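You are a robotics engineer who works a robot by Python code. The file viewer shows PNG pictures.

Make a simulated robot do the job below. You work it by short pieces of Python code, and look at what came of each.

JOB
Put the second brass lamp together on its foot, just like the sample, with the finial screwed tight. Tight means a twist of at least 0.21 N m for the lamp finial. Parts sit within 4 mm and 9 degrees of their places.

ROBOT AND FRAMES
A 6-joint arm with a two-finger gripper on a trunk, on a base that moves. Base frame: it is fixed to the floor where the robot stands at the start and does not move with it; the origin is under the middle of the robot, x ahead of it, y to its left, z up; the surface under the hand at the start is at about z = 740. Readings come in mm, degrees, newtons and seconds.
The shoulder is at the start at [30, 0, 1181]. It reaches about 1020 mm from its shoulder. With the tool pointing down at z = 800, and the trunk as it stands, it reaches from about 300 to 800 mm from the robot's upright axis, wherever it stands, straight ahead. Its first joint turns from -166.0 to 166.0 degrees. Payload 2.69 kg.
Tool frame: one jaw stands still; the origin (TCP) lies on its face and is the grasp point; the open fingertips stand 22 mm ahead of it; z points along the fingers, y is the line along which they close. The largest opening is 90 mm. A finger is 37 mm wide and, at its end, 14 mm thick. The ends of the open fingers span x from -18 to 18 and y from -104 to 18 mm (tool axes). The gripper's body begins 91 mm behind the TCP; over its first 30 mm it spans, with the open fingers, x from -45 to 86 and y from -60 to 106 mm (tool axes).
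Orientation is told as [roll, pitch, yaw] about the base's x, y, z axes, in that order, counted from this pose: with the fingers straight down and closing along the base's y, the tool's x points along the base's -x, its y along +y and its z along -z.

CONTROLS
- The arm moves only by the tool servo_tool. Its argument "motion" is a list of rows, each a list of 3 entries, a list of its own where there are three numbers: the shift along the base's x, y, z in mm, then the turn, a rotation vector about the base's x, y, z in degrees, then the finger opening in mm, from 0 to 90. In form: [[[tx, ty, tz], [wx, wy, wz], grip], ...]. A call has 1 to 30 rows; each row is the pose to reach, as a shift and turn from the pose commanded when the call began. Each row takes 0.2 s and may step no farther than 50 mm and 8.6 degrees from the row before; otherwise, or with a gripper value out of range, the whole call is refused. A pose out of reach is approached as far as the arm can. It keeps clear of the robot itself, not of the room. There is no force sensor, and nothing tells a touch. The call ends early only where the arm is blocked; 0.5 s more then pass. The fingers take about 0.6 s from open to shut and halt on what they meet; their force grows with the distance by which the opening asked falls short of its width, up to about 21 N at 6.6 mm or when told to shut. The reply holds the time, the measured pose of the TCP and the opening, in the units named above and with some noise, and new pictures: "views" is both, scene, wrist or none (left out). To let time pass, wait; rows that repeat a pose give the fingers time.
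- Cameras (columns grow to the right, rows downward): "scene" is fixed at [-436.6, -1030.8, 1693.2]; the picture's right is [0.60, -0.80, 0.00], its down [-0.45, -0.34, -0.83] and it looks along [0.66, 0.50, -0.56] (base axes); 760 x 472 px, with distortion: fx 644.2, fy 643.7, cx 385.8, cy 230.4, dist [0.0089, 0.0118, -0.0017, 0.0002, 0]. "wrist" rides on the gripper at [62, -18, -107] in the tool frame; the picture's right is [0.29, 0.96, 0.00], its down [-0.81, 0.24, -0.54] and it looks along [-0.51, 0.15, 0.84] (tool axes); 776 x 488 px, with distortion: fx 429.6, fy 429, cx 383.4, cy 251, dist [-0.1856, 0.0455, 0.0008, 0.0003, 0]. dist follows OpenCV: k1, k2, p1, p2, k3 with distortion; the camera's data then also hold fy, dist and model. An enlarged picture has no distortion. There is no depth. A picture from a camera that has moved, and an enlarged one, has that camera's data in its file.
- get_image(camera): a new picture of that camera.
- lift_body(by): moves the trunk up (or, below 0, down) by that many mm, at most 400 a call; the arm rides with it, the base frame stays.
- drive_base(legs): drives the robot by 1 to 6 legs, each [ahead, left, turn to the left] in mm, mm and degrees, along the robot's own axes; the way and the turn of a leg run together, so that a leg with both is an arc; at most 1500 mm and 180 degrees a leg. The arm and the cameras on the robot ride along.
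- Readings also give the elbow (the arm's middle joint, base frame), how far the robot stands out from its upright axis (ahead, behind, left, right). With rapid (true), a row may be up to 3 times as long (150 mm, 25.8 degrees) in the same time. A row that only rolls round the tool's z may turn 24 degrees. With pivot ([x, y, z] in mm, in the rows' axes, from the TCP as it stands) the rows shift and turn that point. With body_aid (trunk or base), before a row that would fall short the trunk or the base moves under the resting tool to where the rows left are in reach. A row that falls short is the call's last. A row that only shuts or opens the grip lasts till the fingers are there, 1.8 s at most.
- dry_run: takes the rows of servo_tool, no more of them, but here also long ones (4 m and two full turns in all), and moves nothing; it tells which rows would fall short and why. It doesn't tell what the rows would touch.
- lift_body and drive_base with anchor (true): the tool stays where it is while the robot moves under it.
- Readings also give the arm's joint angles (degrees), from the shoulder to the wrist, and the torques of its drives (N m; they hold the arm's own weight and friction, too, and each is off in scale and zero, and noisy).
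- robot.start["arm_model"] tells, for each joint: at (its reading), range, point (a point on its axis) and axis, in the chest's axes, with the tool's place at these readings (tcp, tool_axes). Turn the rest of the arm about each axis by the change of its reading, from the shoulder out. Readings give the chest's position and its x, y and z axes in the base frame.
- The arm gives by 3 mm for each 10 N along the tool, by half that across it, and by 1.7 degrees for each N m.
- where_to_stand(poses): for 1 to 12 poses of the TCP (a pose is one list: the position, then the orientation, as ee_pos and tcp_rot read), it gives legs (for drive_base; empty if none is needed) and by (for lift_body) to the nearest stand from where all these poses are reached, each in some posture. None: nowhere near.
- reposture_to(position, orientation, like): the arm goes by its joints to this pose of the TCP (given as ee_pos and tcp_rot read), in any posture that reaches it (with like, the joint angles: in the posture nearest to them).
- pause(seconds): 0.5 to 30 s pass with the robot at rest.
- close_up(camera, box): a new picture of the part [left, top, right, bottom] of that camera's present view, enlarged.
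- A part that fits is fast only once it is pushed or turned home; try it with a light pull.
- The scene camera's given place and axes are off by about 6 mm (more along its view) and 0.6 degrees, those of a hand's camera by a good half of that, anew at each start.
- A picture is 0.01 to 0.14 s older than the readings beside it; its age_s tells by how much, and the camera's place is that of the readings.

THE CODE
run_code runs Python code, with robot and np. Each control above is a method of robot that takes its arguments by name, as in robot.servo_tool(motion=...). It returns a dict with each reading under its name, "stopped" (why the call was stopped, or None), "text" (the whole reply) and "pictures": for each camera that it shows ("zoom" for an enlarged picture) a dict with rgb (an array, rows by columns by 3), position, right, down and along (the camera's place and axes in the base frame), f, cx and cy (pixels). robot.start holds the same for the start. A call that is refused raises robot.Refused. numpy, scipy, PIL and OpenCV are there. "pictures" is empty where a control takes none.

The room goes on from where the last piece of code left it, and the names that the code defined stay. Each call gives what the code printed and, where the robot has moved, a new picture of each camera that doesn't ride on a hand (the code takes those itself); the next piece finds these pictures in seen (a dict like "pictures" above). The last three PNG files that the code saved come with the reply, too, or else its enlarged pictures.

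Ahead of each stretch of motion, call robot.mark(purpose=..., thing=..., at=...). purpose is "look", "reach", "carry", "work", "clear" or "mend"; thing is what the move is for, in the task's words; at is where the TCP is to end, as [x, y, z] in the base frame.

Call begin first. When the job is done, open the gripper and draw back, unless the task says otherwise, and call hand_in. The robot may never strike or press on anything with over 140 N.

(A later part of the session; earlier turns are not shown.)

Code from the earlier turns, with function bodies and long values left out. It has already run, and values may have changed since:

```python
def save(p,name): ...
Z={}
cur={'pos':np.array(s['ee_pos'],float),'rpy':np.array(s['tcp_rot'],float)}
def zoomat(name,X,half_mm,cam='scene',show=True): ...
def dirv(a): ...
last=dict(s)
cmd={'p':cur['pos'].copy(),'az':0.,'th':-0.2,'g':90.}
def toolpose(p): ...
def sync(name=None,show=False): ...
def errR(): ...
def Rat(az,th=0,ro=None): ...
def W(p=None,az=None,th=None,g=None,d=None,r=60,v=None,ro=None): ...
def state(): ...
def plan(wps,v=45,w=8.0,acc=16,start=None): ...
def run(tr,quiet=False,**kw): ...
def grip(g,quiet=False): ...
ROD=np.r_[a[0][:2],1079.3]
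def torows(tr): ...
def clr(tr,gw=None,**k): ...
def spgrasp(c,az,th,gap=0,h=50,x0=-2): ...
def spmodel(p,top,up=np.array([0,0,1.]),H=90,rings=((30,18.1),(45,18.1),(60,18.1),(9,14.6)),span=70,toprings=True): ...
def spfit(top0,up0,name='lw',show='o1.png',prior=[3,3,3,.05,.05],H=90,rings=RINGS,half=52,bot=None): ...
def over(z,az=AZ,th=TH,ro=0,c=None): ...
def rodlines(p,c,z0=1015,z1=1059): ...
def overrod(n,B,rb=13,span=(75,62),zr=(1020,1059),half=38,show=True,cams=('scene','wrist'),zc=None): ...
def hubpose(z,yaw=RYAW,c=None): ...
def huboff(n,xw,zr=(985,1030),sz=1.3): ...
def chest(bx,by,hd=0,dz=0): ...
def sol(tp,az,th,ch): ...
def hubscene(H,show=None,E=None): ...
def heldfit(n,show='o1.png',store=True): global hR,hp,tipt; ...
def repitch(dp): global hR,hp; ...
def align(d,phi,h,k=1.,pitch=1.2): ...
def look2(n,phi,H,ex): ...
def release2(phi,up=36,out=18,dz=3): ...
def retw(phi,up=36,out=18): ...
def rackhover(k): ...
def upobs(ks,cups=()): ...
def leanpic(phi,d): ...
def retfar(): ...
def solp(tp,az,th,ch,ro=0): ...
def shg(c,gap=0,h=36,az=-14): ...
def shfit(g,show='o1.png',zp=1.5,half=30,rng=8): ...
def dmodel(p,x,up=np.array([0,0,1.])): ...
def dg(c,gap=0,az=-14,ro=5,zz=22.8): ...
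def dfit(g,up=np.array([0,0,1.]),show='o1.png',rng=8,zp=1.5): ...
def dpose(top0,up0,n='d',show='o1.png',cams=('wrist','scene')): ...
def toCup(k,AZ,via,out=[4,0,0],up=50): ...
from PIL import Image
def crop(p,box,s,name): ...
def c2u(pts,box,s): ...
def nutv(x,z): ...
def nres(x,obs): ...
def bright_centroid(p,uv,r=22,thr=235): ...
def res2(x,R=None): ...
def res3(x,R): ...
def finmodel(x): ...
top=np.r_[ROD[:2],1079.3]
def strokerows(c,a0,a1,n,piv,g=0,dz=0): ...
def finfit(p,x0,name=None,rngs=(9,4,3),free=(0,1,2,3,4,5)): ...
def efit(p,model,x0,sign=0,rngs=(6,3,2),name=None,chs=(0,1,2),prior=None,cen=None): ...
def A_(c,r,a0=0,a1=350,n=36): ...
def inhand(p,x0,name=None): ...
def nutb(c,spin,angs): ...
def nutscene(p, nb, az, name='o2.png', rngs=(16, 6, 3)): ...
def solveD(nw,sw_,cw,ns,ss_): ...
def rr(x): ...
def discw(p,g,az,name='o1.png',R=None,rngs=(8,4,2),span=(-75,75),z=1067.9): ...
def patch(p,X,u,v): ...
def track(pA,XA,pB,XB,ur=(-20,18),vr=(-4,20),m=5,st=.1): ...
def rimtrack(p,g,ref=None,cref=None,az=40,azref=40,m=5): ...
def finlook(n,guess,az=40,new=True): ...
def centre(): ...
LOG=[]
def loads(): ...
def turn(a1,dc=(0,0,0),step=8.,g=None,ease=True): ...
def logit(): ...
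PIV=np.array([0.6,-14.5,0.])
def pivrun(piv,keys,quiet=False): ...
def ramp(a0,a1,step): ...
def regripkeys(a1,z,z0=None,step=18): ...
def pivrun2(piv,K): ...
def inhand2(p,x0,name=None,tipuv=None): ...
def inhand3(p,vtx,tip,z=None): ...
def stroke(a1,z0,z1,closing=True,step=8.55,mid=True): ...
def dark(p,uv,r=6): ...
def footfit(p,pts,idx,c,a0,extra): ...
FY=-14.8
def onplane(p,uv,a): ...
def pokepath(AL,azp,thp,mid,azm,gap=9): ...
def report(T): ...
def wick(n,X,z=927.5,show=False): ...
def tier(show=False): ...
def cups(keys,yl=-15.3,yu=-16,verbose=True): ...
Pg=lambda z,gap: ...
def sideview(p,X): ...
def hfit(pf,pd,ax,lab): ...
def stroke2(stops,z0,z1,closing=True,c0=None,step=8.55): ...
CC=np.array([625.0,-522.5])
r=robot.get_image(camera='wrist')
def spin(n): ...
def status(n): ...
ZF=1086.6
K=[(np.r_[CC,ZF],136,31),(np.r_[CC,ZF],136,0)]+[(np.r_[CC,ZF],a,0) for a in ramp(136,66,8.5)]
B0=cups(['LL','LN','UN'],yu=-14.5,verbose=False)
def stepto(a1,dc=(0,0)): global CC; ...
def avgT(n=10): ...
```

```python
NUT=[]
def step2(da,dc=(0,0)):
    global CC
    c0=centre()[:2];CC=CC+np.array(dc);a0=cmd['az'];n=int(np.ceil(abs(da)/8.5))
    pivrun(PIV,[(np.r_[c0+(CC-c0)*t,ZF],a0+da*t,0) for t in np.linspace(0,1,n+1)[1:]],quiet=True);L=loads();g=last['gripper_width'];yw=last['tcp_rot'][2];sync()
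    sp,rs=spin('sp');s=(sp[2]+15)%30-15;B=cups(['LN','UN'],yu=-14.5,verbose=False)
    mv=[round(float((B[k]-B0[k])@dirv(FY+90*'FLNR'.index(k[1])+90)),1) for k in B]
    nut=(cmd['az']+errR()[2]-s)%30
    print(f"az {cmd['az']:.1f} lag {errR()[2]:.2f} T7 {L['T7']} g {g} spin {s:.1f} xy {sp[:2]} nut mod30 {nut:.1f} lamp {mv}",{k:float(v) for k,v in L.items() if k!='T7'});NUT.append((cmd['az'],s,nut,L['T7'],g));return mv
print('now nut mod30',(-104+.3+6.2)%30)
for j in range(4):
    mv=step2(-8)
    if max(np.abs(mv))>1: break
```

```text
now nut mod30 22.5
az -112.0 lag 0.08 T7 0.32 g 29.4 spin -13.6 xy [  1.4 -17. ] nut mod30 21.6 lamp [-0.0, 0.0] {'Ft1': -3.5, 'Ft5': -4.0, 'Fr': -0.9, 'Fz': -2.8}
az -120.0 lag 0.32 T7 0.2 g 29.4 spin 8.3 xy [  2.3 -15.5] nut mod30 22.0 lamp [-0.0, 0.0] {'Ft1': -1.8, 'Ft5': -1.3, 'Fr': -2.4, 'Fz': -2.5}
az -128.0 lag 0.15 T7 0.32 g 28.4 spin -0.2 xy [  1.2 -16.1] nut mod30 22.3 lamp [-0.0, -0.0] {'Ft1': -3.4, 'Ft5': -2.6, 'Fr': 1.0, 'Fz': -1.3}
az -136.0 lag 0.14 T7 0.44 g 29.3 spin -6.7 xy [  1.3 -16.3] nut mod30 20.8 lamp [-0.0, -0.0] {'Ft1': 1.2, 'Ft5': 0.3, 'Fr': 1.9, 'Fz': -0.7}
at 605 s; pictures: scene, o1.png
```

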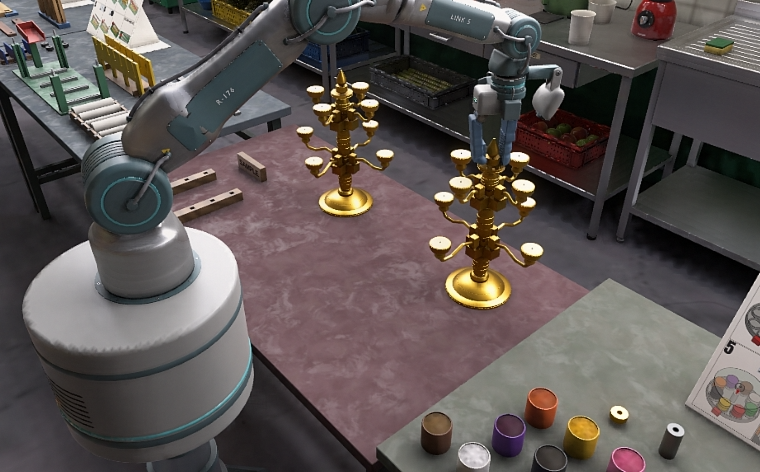

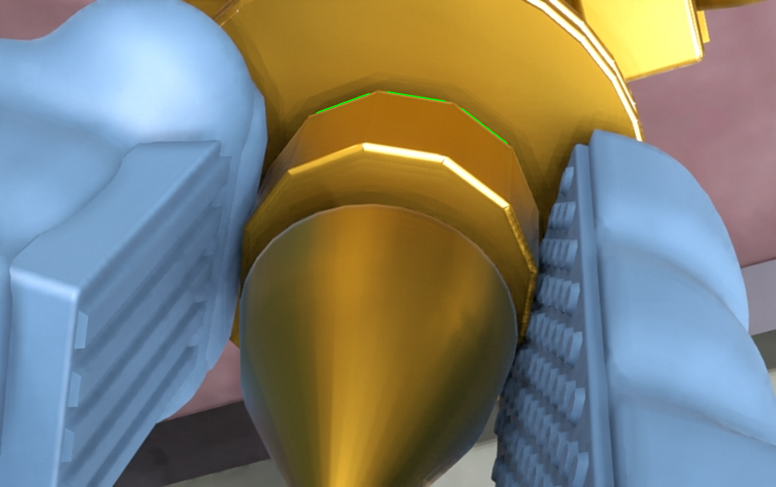

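```python
T=[];Y=[]
for i in range(6):
    r=robot.pause(seconds=.5);T.append(r['joint torques'][6]);Y.append(r['tcp_rot'][2]-cmd['az'])
print(T,np.round(Y,2),np.mean(T),np.mean(Y));print(r['text'])
zoomat('g3',top+[0,0,13],38);hfit(Z['g3'],Z['t6s'],ROD,'mine')
```

```text
[0.35, 0.34, 0.24, 0.24, 0.33, 0.3] [0.3 0.3 0.2 0.2 0.2 0.2] 0.3 0.23333333333332953
time_s: 608.0
ee_pos: [633.8, -535.0, 1091.1]
tcp_rot: [0.1, -0.4, -135.8]
gripper_width: 28.7
joint angles: [29.4, 48.1, 0.0, 62.1, -0.5, 69.5, 106.6]
joint torques: [-1.73, -29.33, 1.51, -8.58, 0.7, -0.33, 0.3]
elbow: [314.0, -349.6, 1429.0]
trunk travel left (down, up): [-250.0, 290.0]
robot x, y, heading: [-2.6, -188.2, -0.1]
stands out: [747.0, 270.0, 270.0, 450.0]
chest position: [-0.3, -192.5, 1184.0]
chest axes: [[1.0, 0.0001, -0.0031], [-0.0001, 1.0, 0.0019], [0.0031, -0.0019, 1.0]]
mine rim 1066.3 [1066.2 1066.3 1066.3 1066.3 1066.3 1066.3 1066.3 1066.3 1066.3 1064.6 1064.7 1064.8 1066.2 1066.4 1066.3 1066.3 1066.2 1066.2 1066.2]
mine nut 1084.44 [1084.4 1084.6 1084.7 1084.8 1084.7 1084.6 1084.5 1084.5 1084.5 1084.1 1084.6 1084.  1084.4 1084.4 1084.5 1084.2 1084.2 1084.  1083.9 1084.  1084.2]
mine tip 1123.28 nut-rim 18.140000000000327 tip-rim 56.979999999997744
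at 608 s; pictures: scene, g3.png
```

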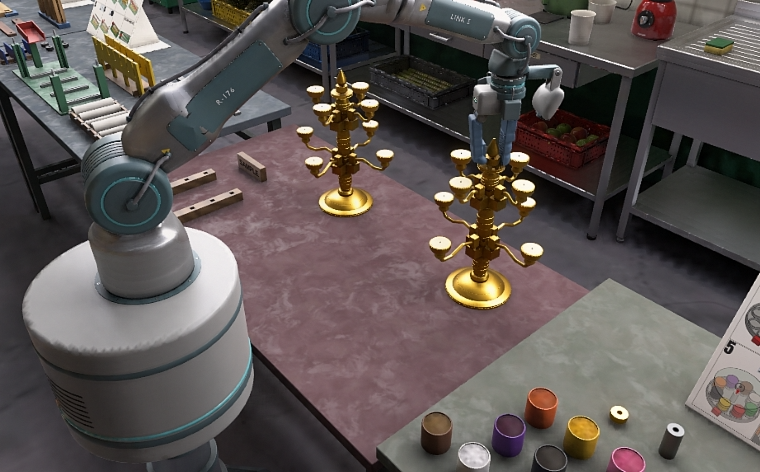

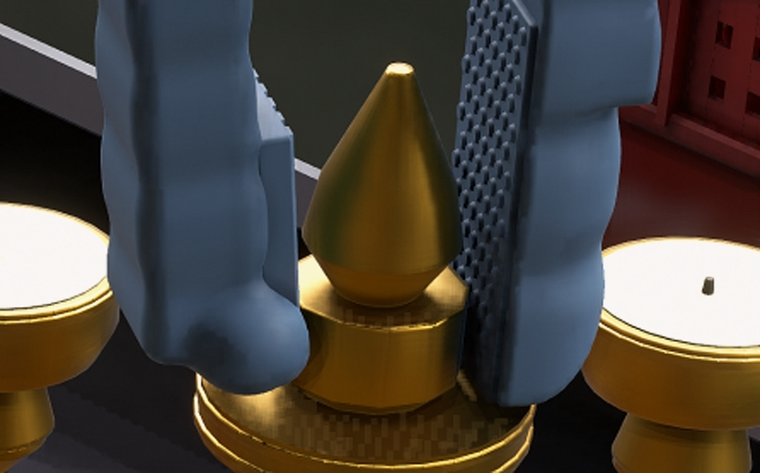

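```python
R_=Rat(cmd['az'],0,0);end=np.array([500,-400,1195.])
robot.mark(purpose='clear',thing='finial',at=end.tolist())
s0=state();s0[5]=46
wps=[W(d=5*R_[:,1]+[0,0,4],r=3,v=5),W(d=[0,0,80],r=22,v=28),W(p=end,g=60)]
tr=plan(wps,start=s0);Q=clr(tr);print(np.round(tr[:,:6]));print(robot.dry_run(motion=torows(tr))['text'])
grip(46,True);run(tr);print(avgT(3))
zoomat('A',np.r_[ROD[:2],935],215,show=False);zoomat('B',[733.3,-44.1,935],215,show=False)
Image.fromarray(np.hstack([Z['A']['rgb'][:,170:590],Z['B']['rgb'][:,170:590]]).astype(np.uint8)).resize((1680,946),Image.BICUBIC).save('c1.png')
```

```text
rows 10 err 0.0 min [ 23.6  17.8   0.   53.7  -0.1  64.5 106.7] max [ 29.3  49.6   0.   97.7  -0.1  79.  112.4] step [ 1.3  6.9  0.  11.3  0.   4.4  1.3]
clearances under 40 mm: {('rod', 'fingers'): (-6, 0), ('hubU', 'fingers'): (38, 0), ('up', 'fingers'): (19, 0), ('disc', 'fingers'): (-3, 0), ('short', 'fingers'): (-2, 0), ('fin', 'fingers'): (-15, 2)}
[[ 638. -536. 1090. -136.    0.   46.]
 [ 638. -537. 1106. -136.    0.   46.]
 [ 638. -537. 1132. -136.    0.   46.]
 [ 637. -535. 1160. -136.    0.   46.]
 [ 613. -512. 1175. -136.    0.   49.]
 [ 583. -482. 1180. -136.    0.   52.]
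 [ 553. -452. 1186. -136.    0.   55.]
 [ 525. -425. 1191. -136.    0.   57.]
 [ 507. -407. 1194. -136.    0.   59.]
 [ 500. -400. 1195. -136.    0.   60.]]
every row is in reach
t 612.5 pos [ 500.4 -400.  1201.4] err [0.4 0.  6.4] [-0.27, 0.0, 0.19] g 60.0 q [23.8, 17.1, 0.0, 97.3, -0.3, 65.3, 112.2] tq [0.07, -18.84, 1.06, -8.75, -0.04, -0.06, 0.07] 
T7 [0.1 0.1 0. ] mean 0.053 sd 0.025 yaw -135.9
0.05333333333333334
at 614 s; pictures: scene, c1.png
```

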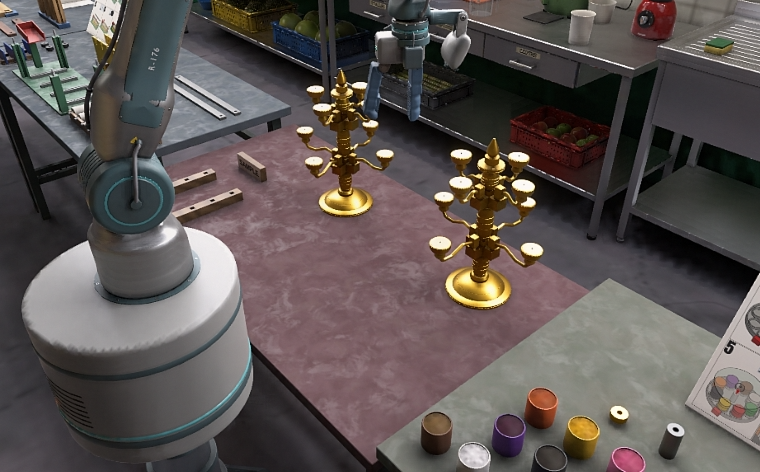

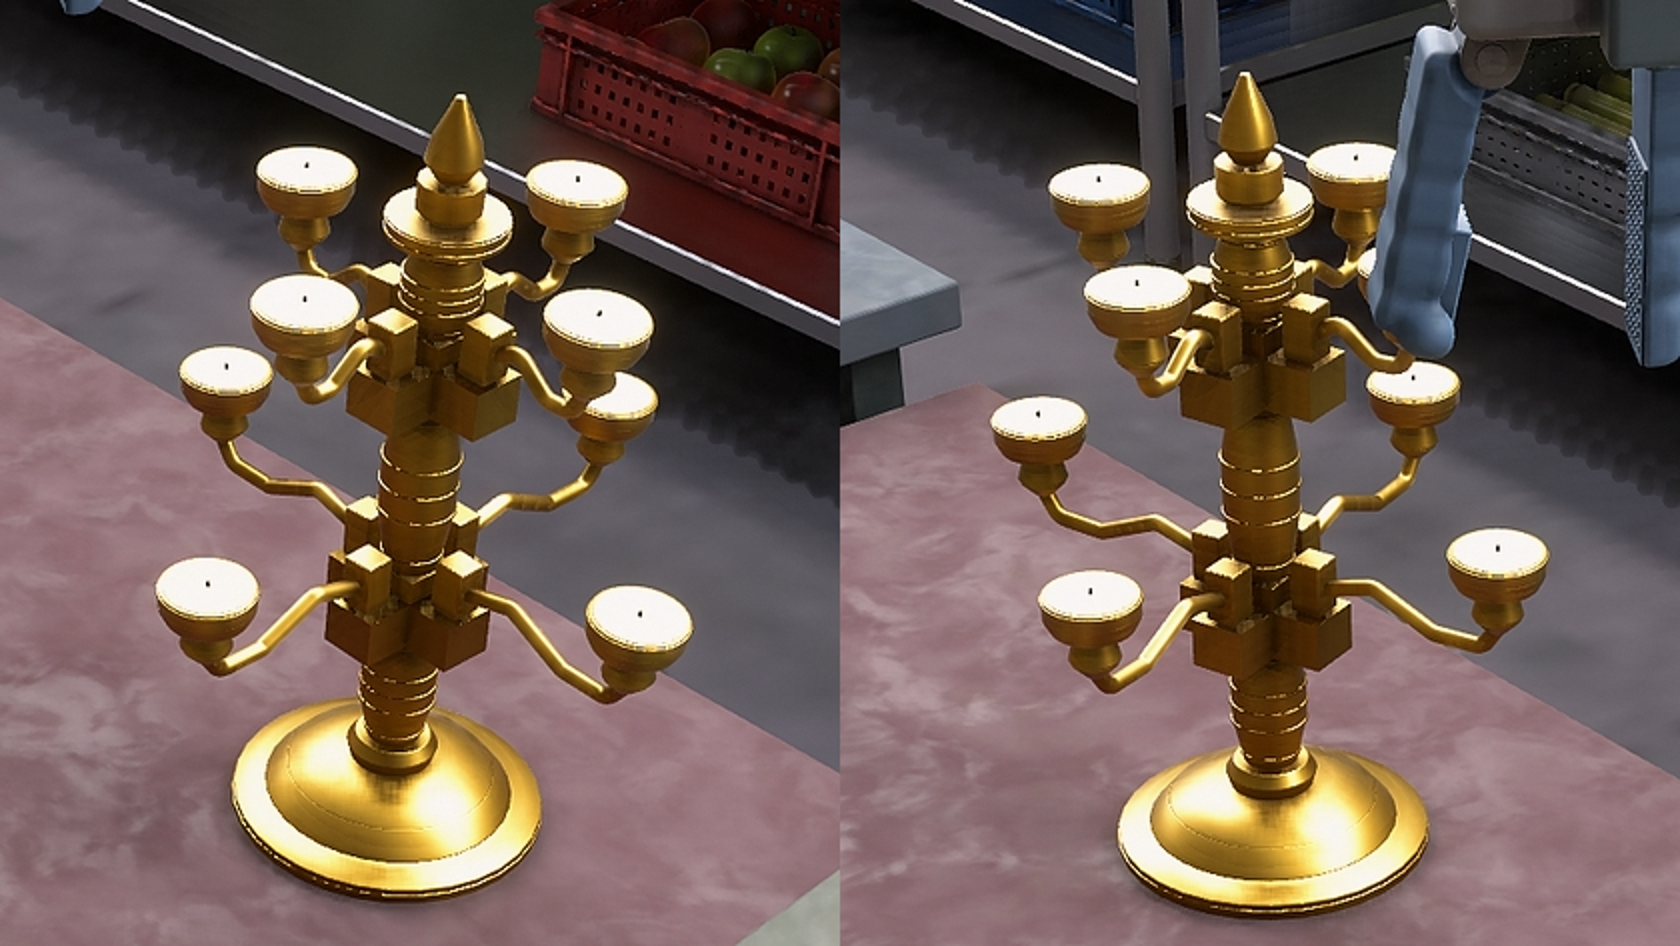

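```python
C3=cups(['UF','UL','UR','UN','LL','LR','LN','LF'],yu=-14.5)
zoomat('g4',top+[0,0,10],42,show=False);hfit(Z['g4'],Z['g4'],ROD,'mine')
now=robot.get_image(camera='scene')['pictures']['scene']['rgb'];st0=robot.start['pictures']['scene']['rgb']
Image.fromarray(np.vstack([st0,now]).astype(np.uint8)).resize((1140,1416),Image.BICUBIC).save('c1.png')
save(Z['g4'],'o1.png')
zoomat('up2',np.r_[ROD[:2],1010],75,show=False);zoomat('lo2',np.r_[ROD[:2],860],105,show=False)
Image.fromarray(np.vstack([Z['up2']['rgb'][:470,:758],Z['lo2']['rgb'][:470,:758]]).astype(np.uint8)).save('c2.png')
```

```text
UF [ 706.5 -546.3] ccw 0.0 radial 2.3
UL [ 645.4 -442.2] ccw 0.4 radial 2.0
UR [ 603.7 -607.4] ccw 1.5 radial 2.3
UN [ 540.9 -503. ] ccw 0.4 radial 2.9
LL [ 658.2 -399.9] ccw -1.2 radial 1.2
LR [ 590.6 -650.6] ccw -0.1 radial 2.5
LN [ 498.5 -489.9] ccw -1.4 radial 2.2
LF [ 749.6 -558.6] ccw -0.9 radial 2.1
U LR yaw -14.17 half 85.2 mid [ 624.6 -524.8]
U FN yaw -14.66 half 85.6 mid [ 623.7 -524.6]
L LR yaw -15.09 half 129.9 mid [ 624.4 -525.3]
L FN yaw -15.3 half 130.2 mid [ 624.1 -524.3]
mine rim 1066.22 [1066.2 1066.2 1066.2 1066.2 1066.3 1066.2 1066.2 1066.2 1066.3 1066.2 1066.2 1066.2 1066.2 1066.2 1066.2 1066.2 1066.1 1066.2 1066.1]
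mine nut 1084.6 [1084.5 1084.7 1084.8 1084.9 1084.8 1084.7 1084.5 1084.6 1084.7 1084.7 1084.6 1084.7 1084.4 1084.5 1084.6 1084.4 1084.3 1084.1 1084.2 1084.2 1084.4]
mine tip 1123.3 nut-rim 18.38000000000011 tip-rim 57.07999999999765
at 614 s; pictures: c1.png, o1.png, c2.png
```

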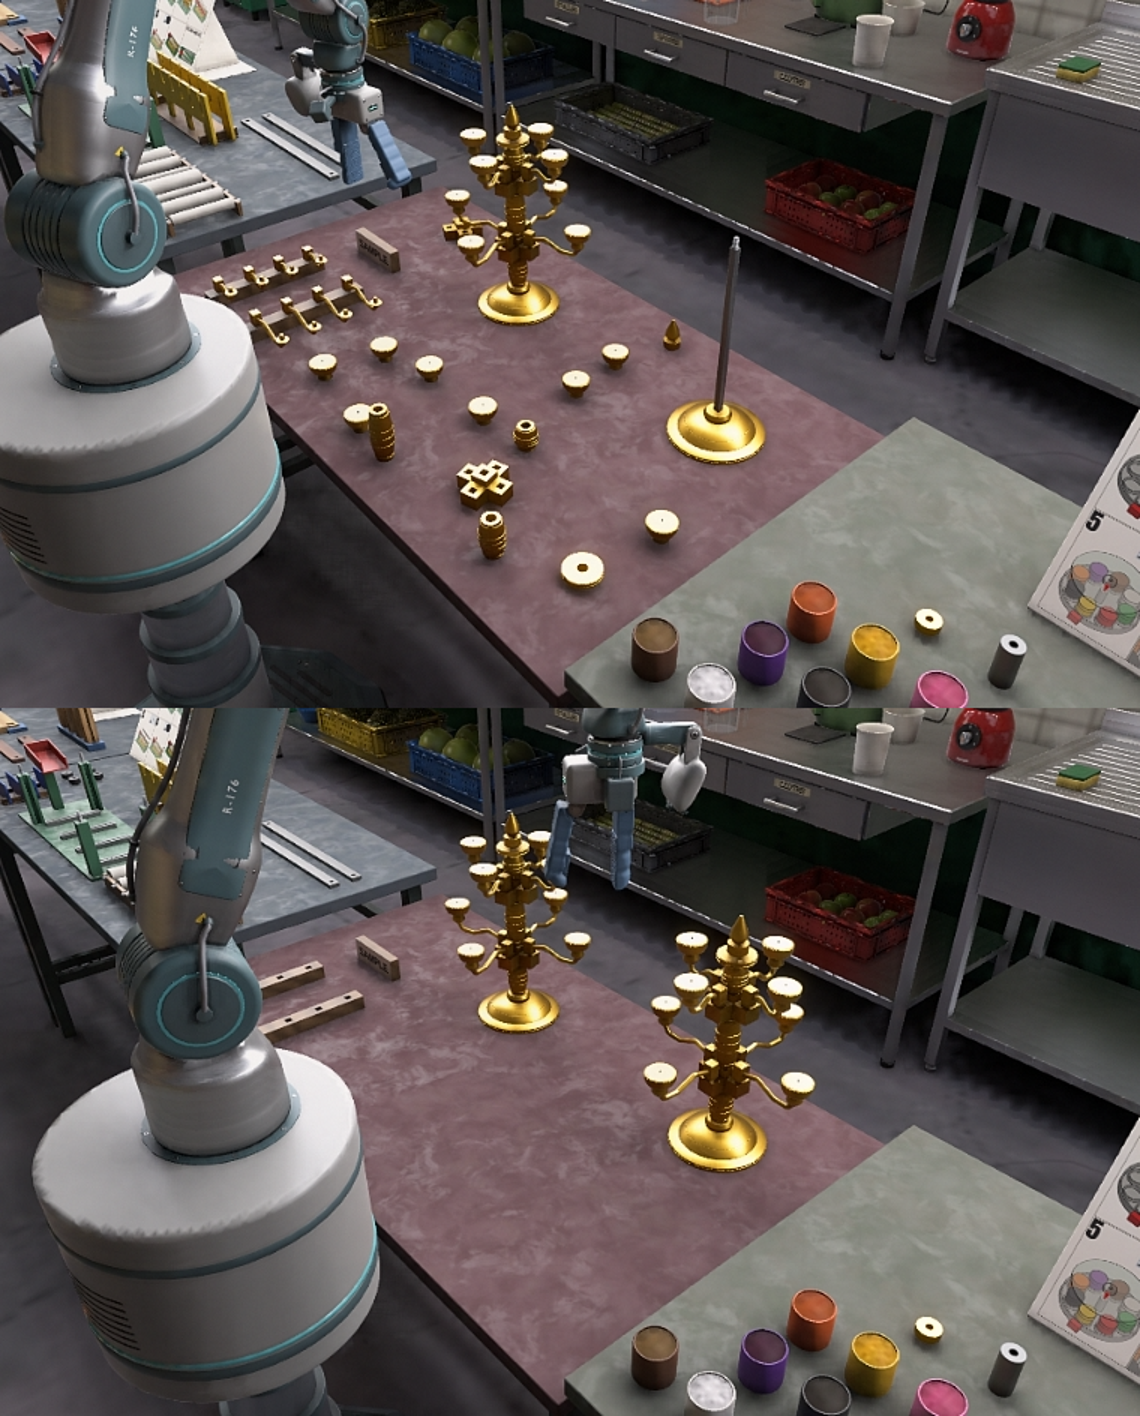

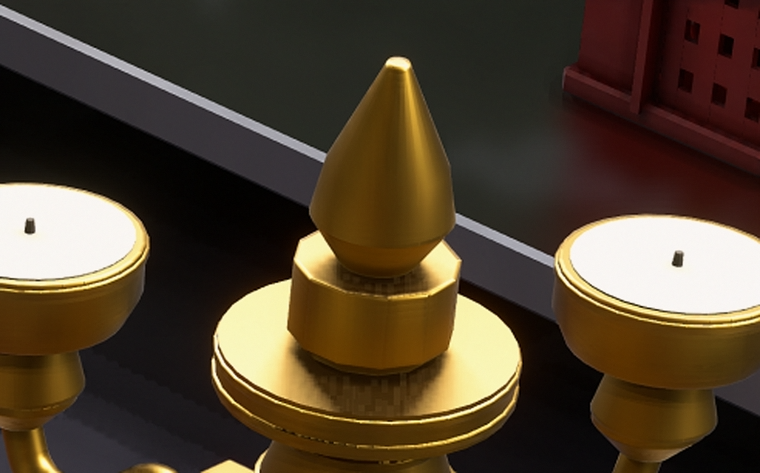

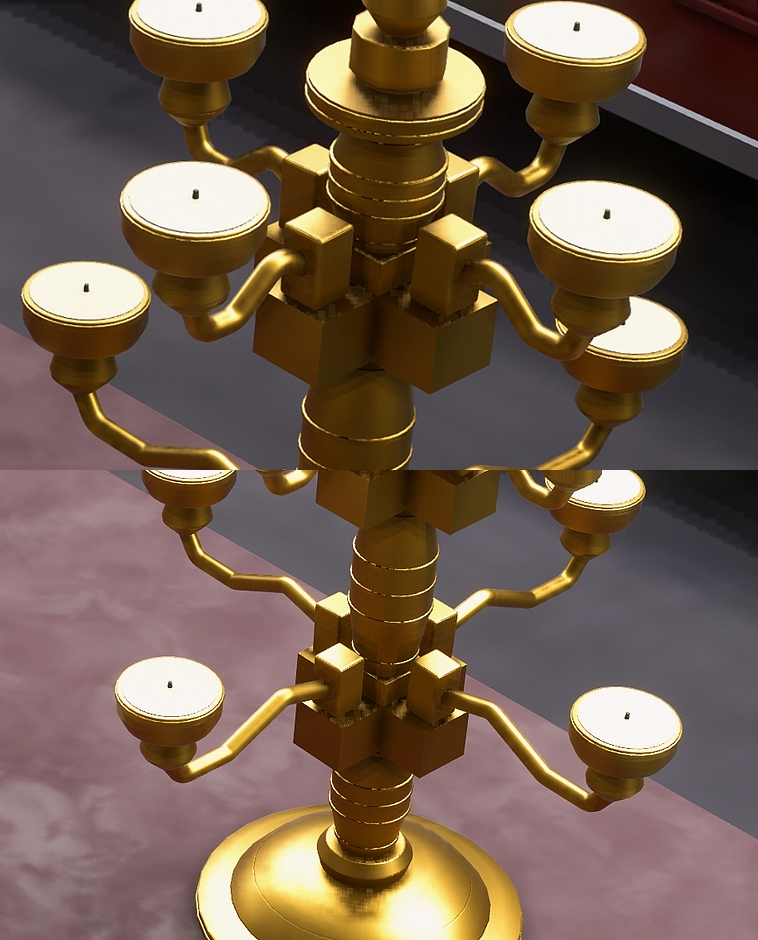

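Request:
hand_in()

```text
Handed in.
```

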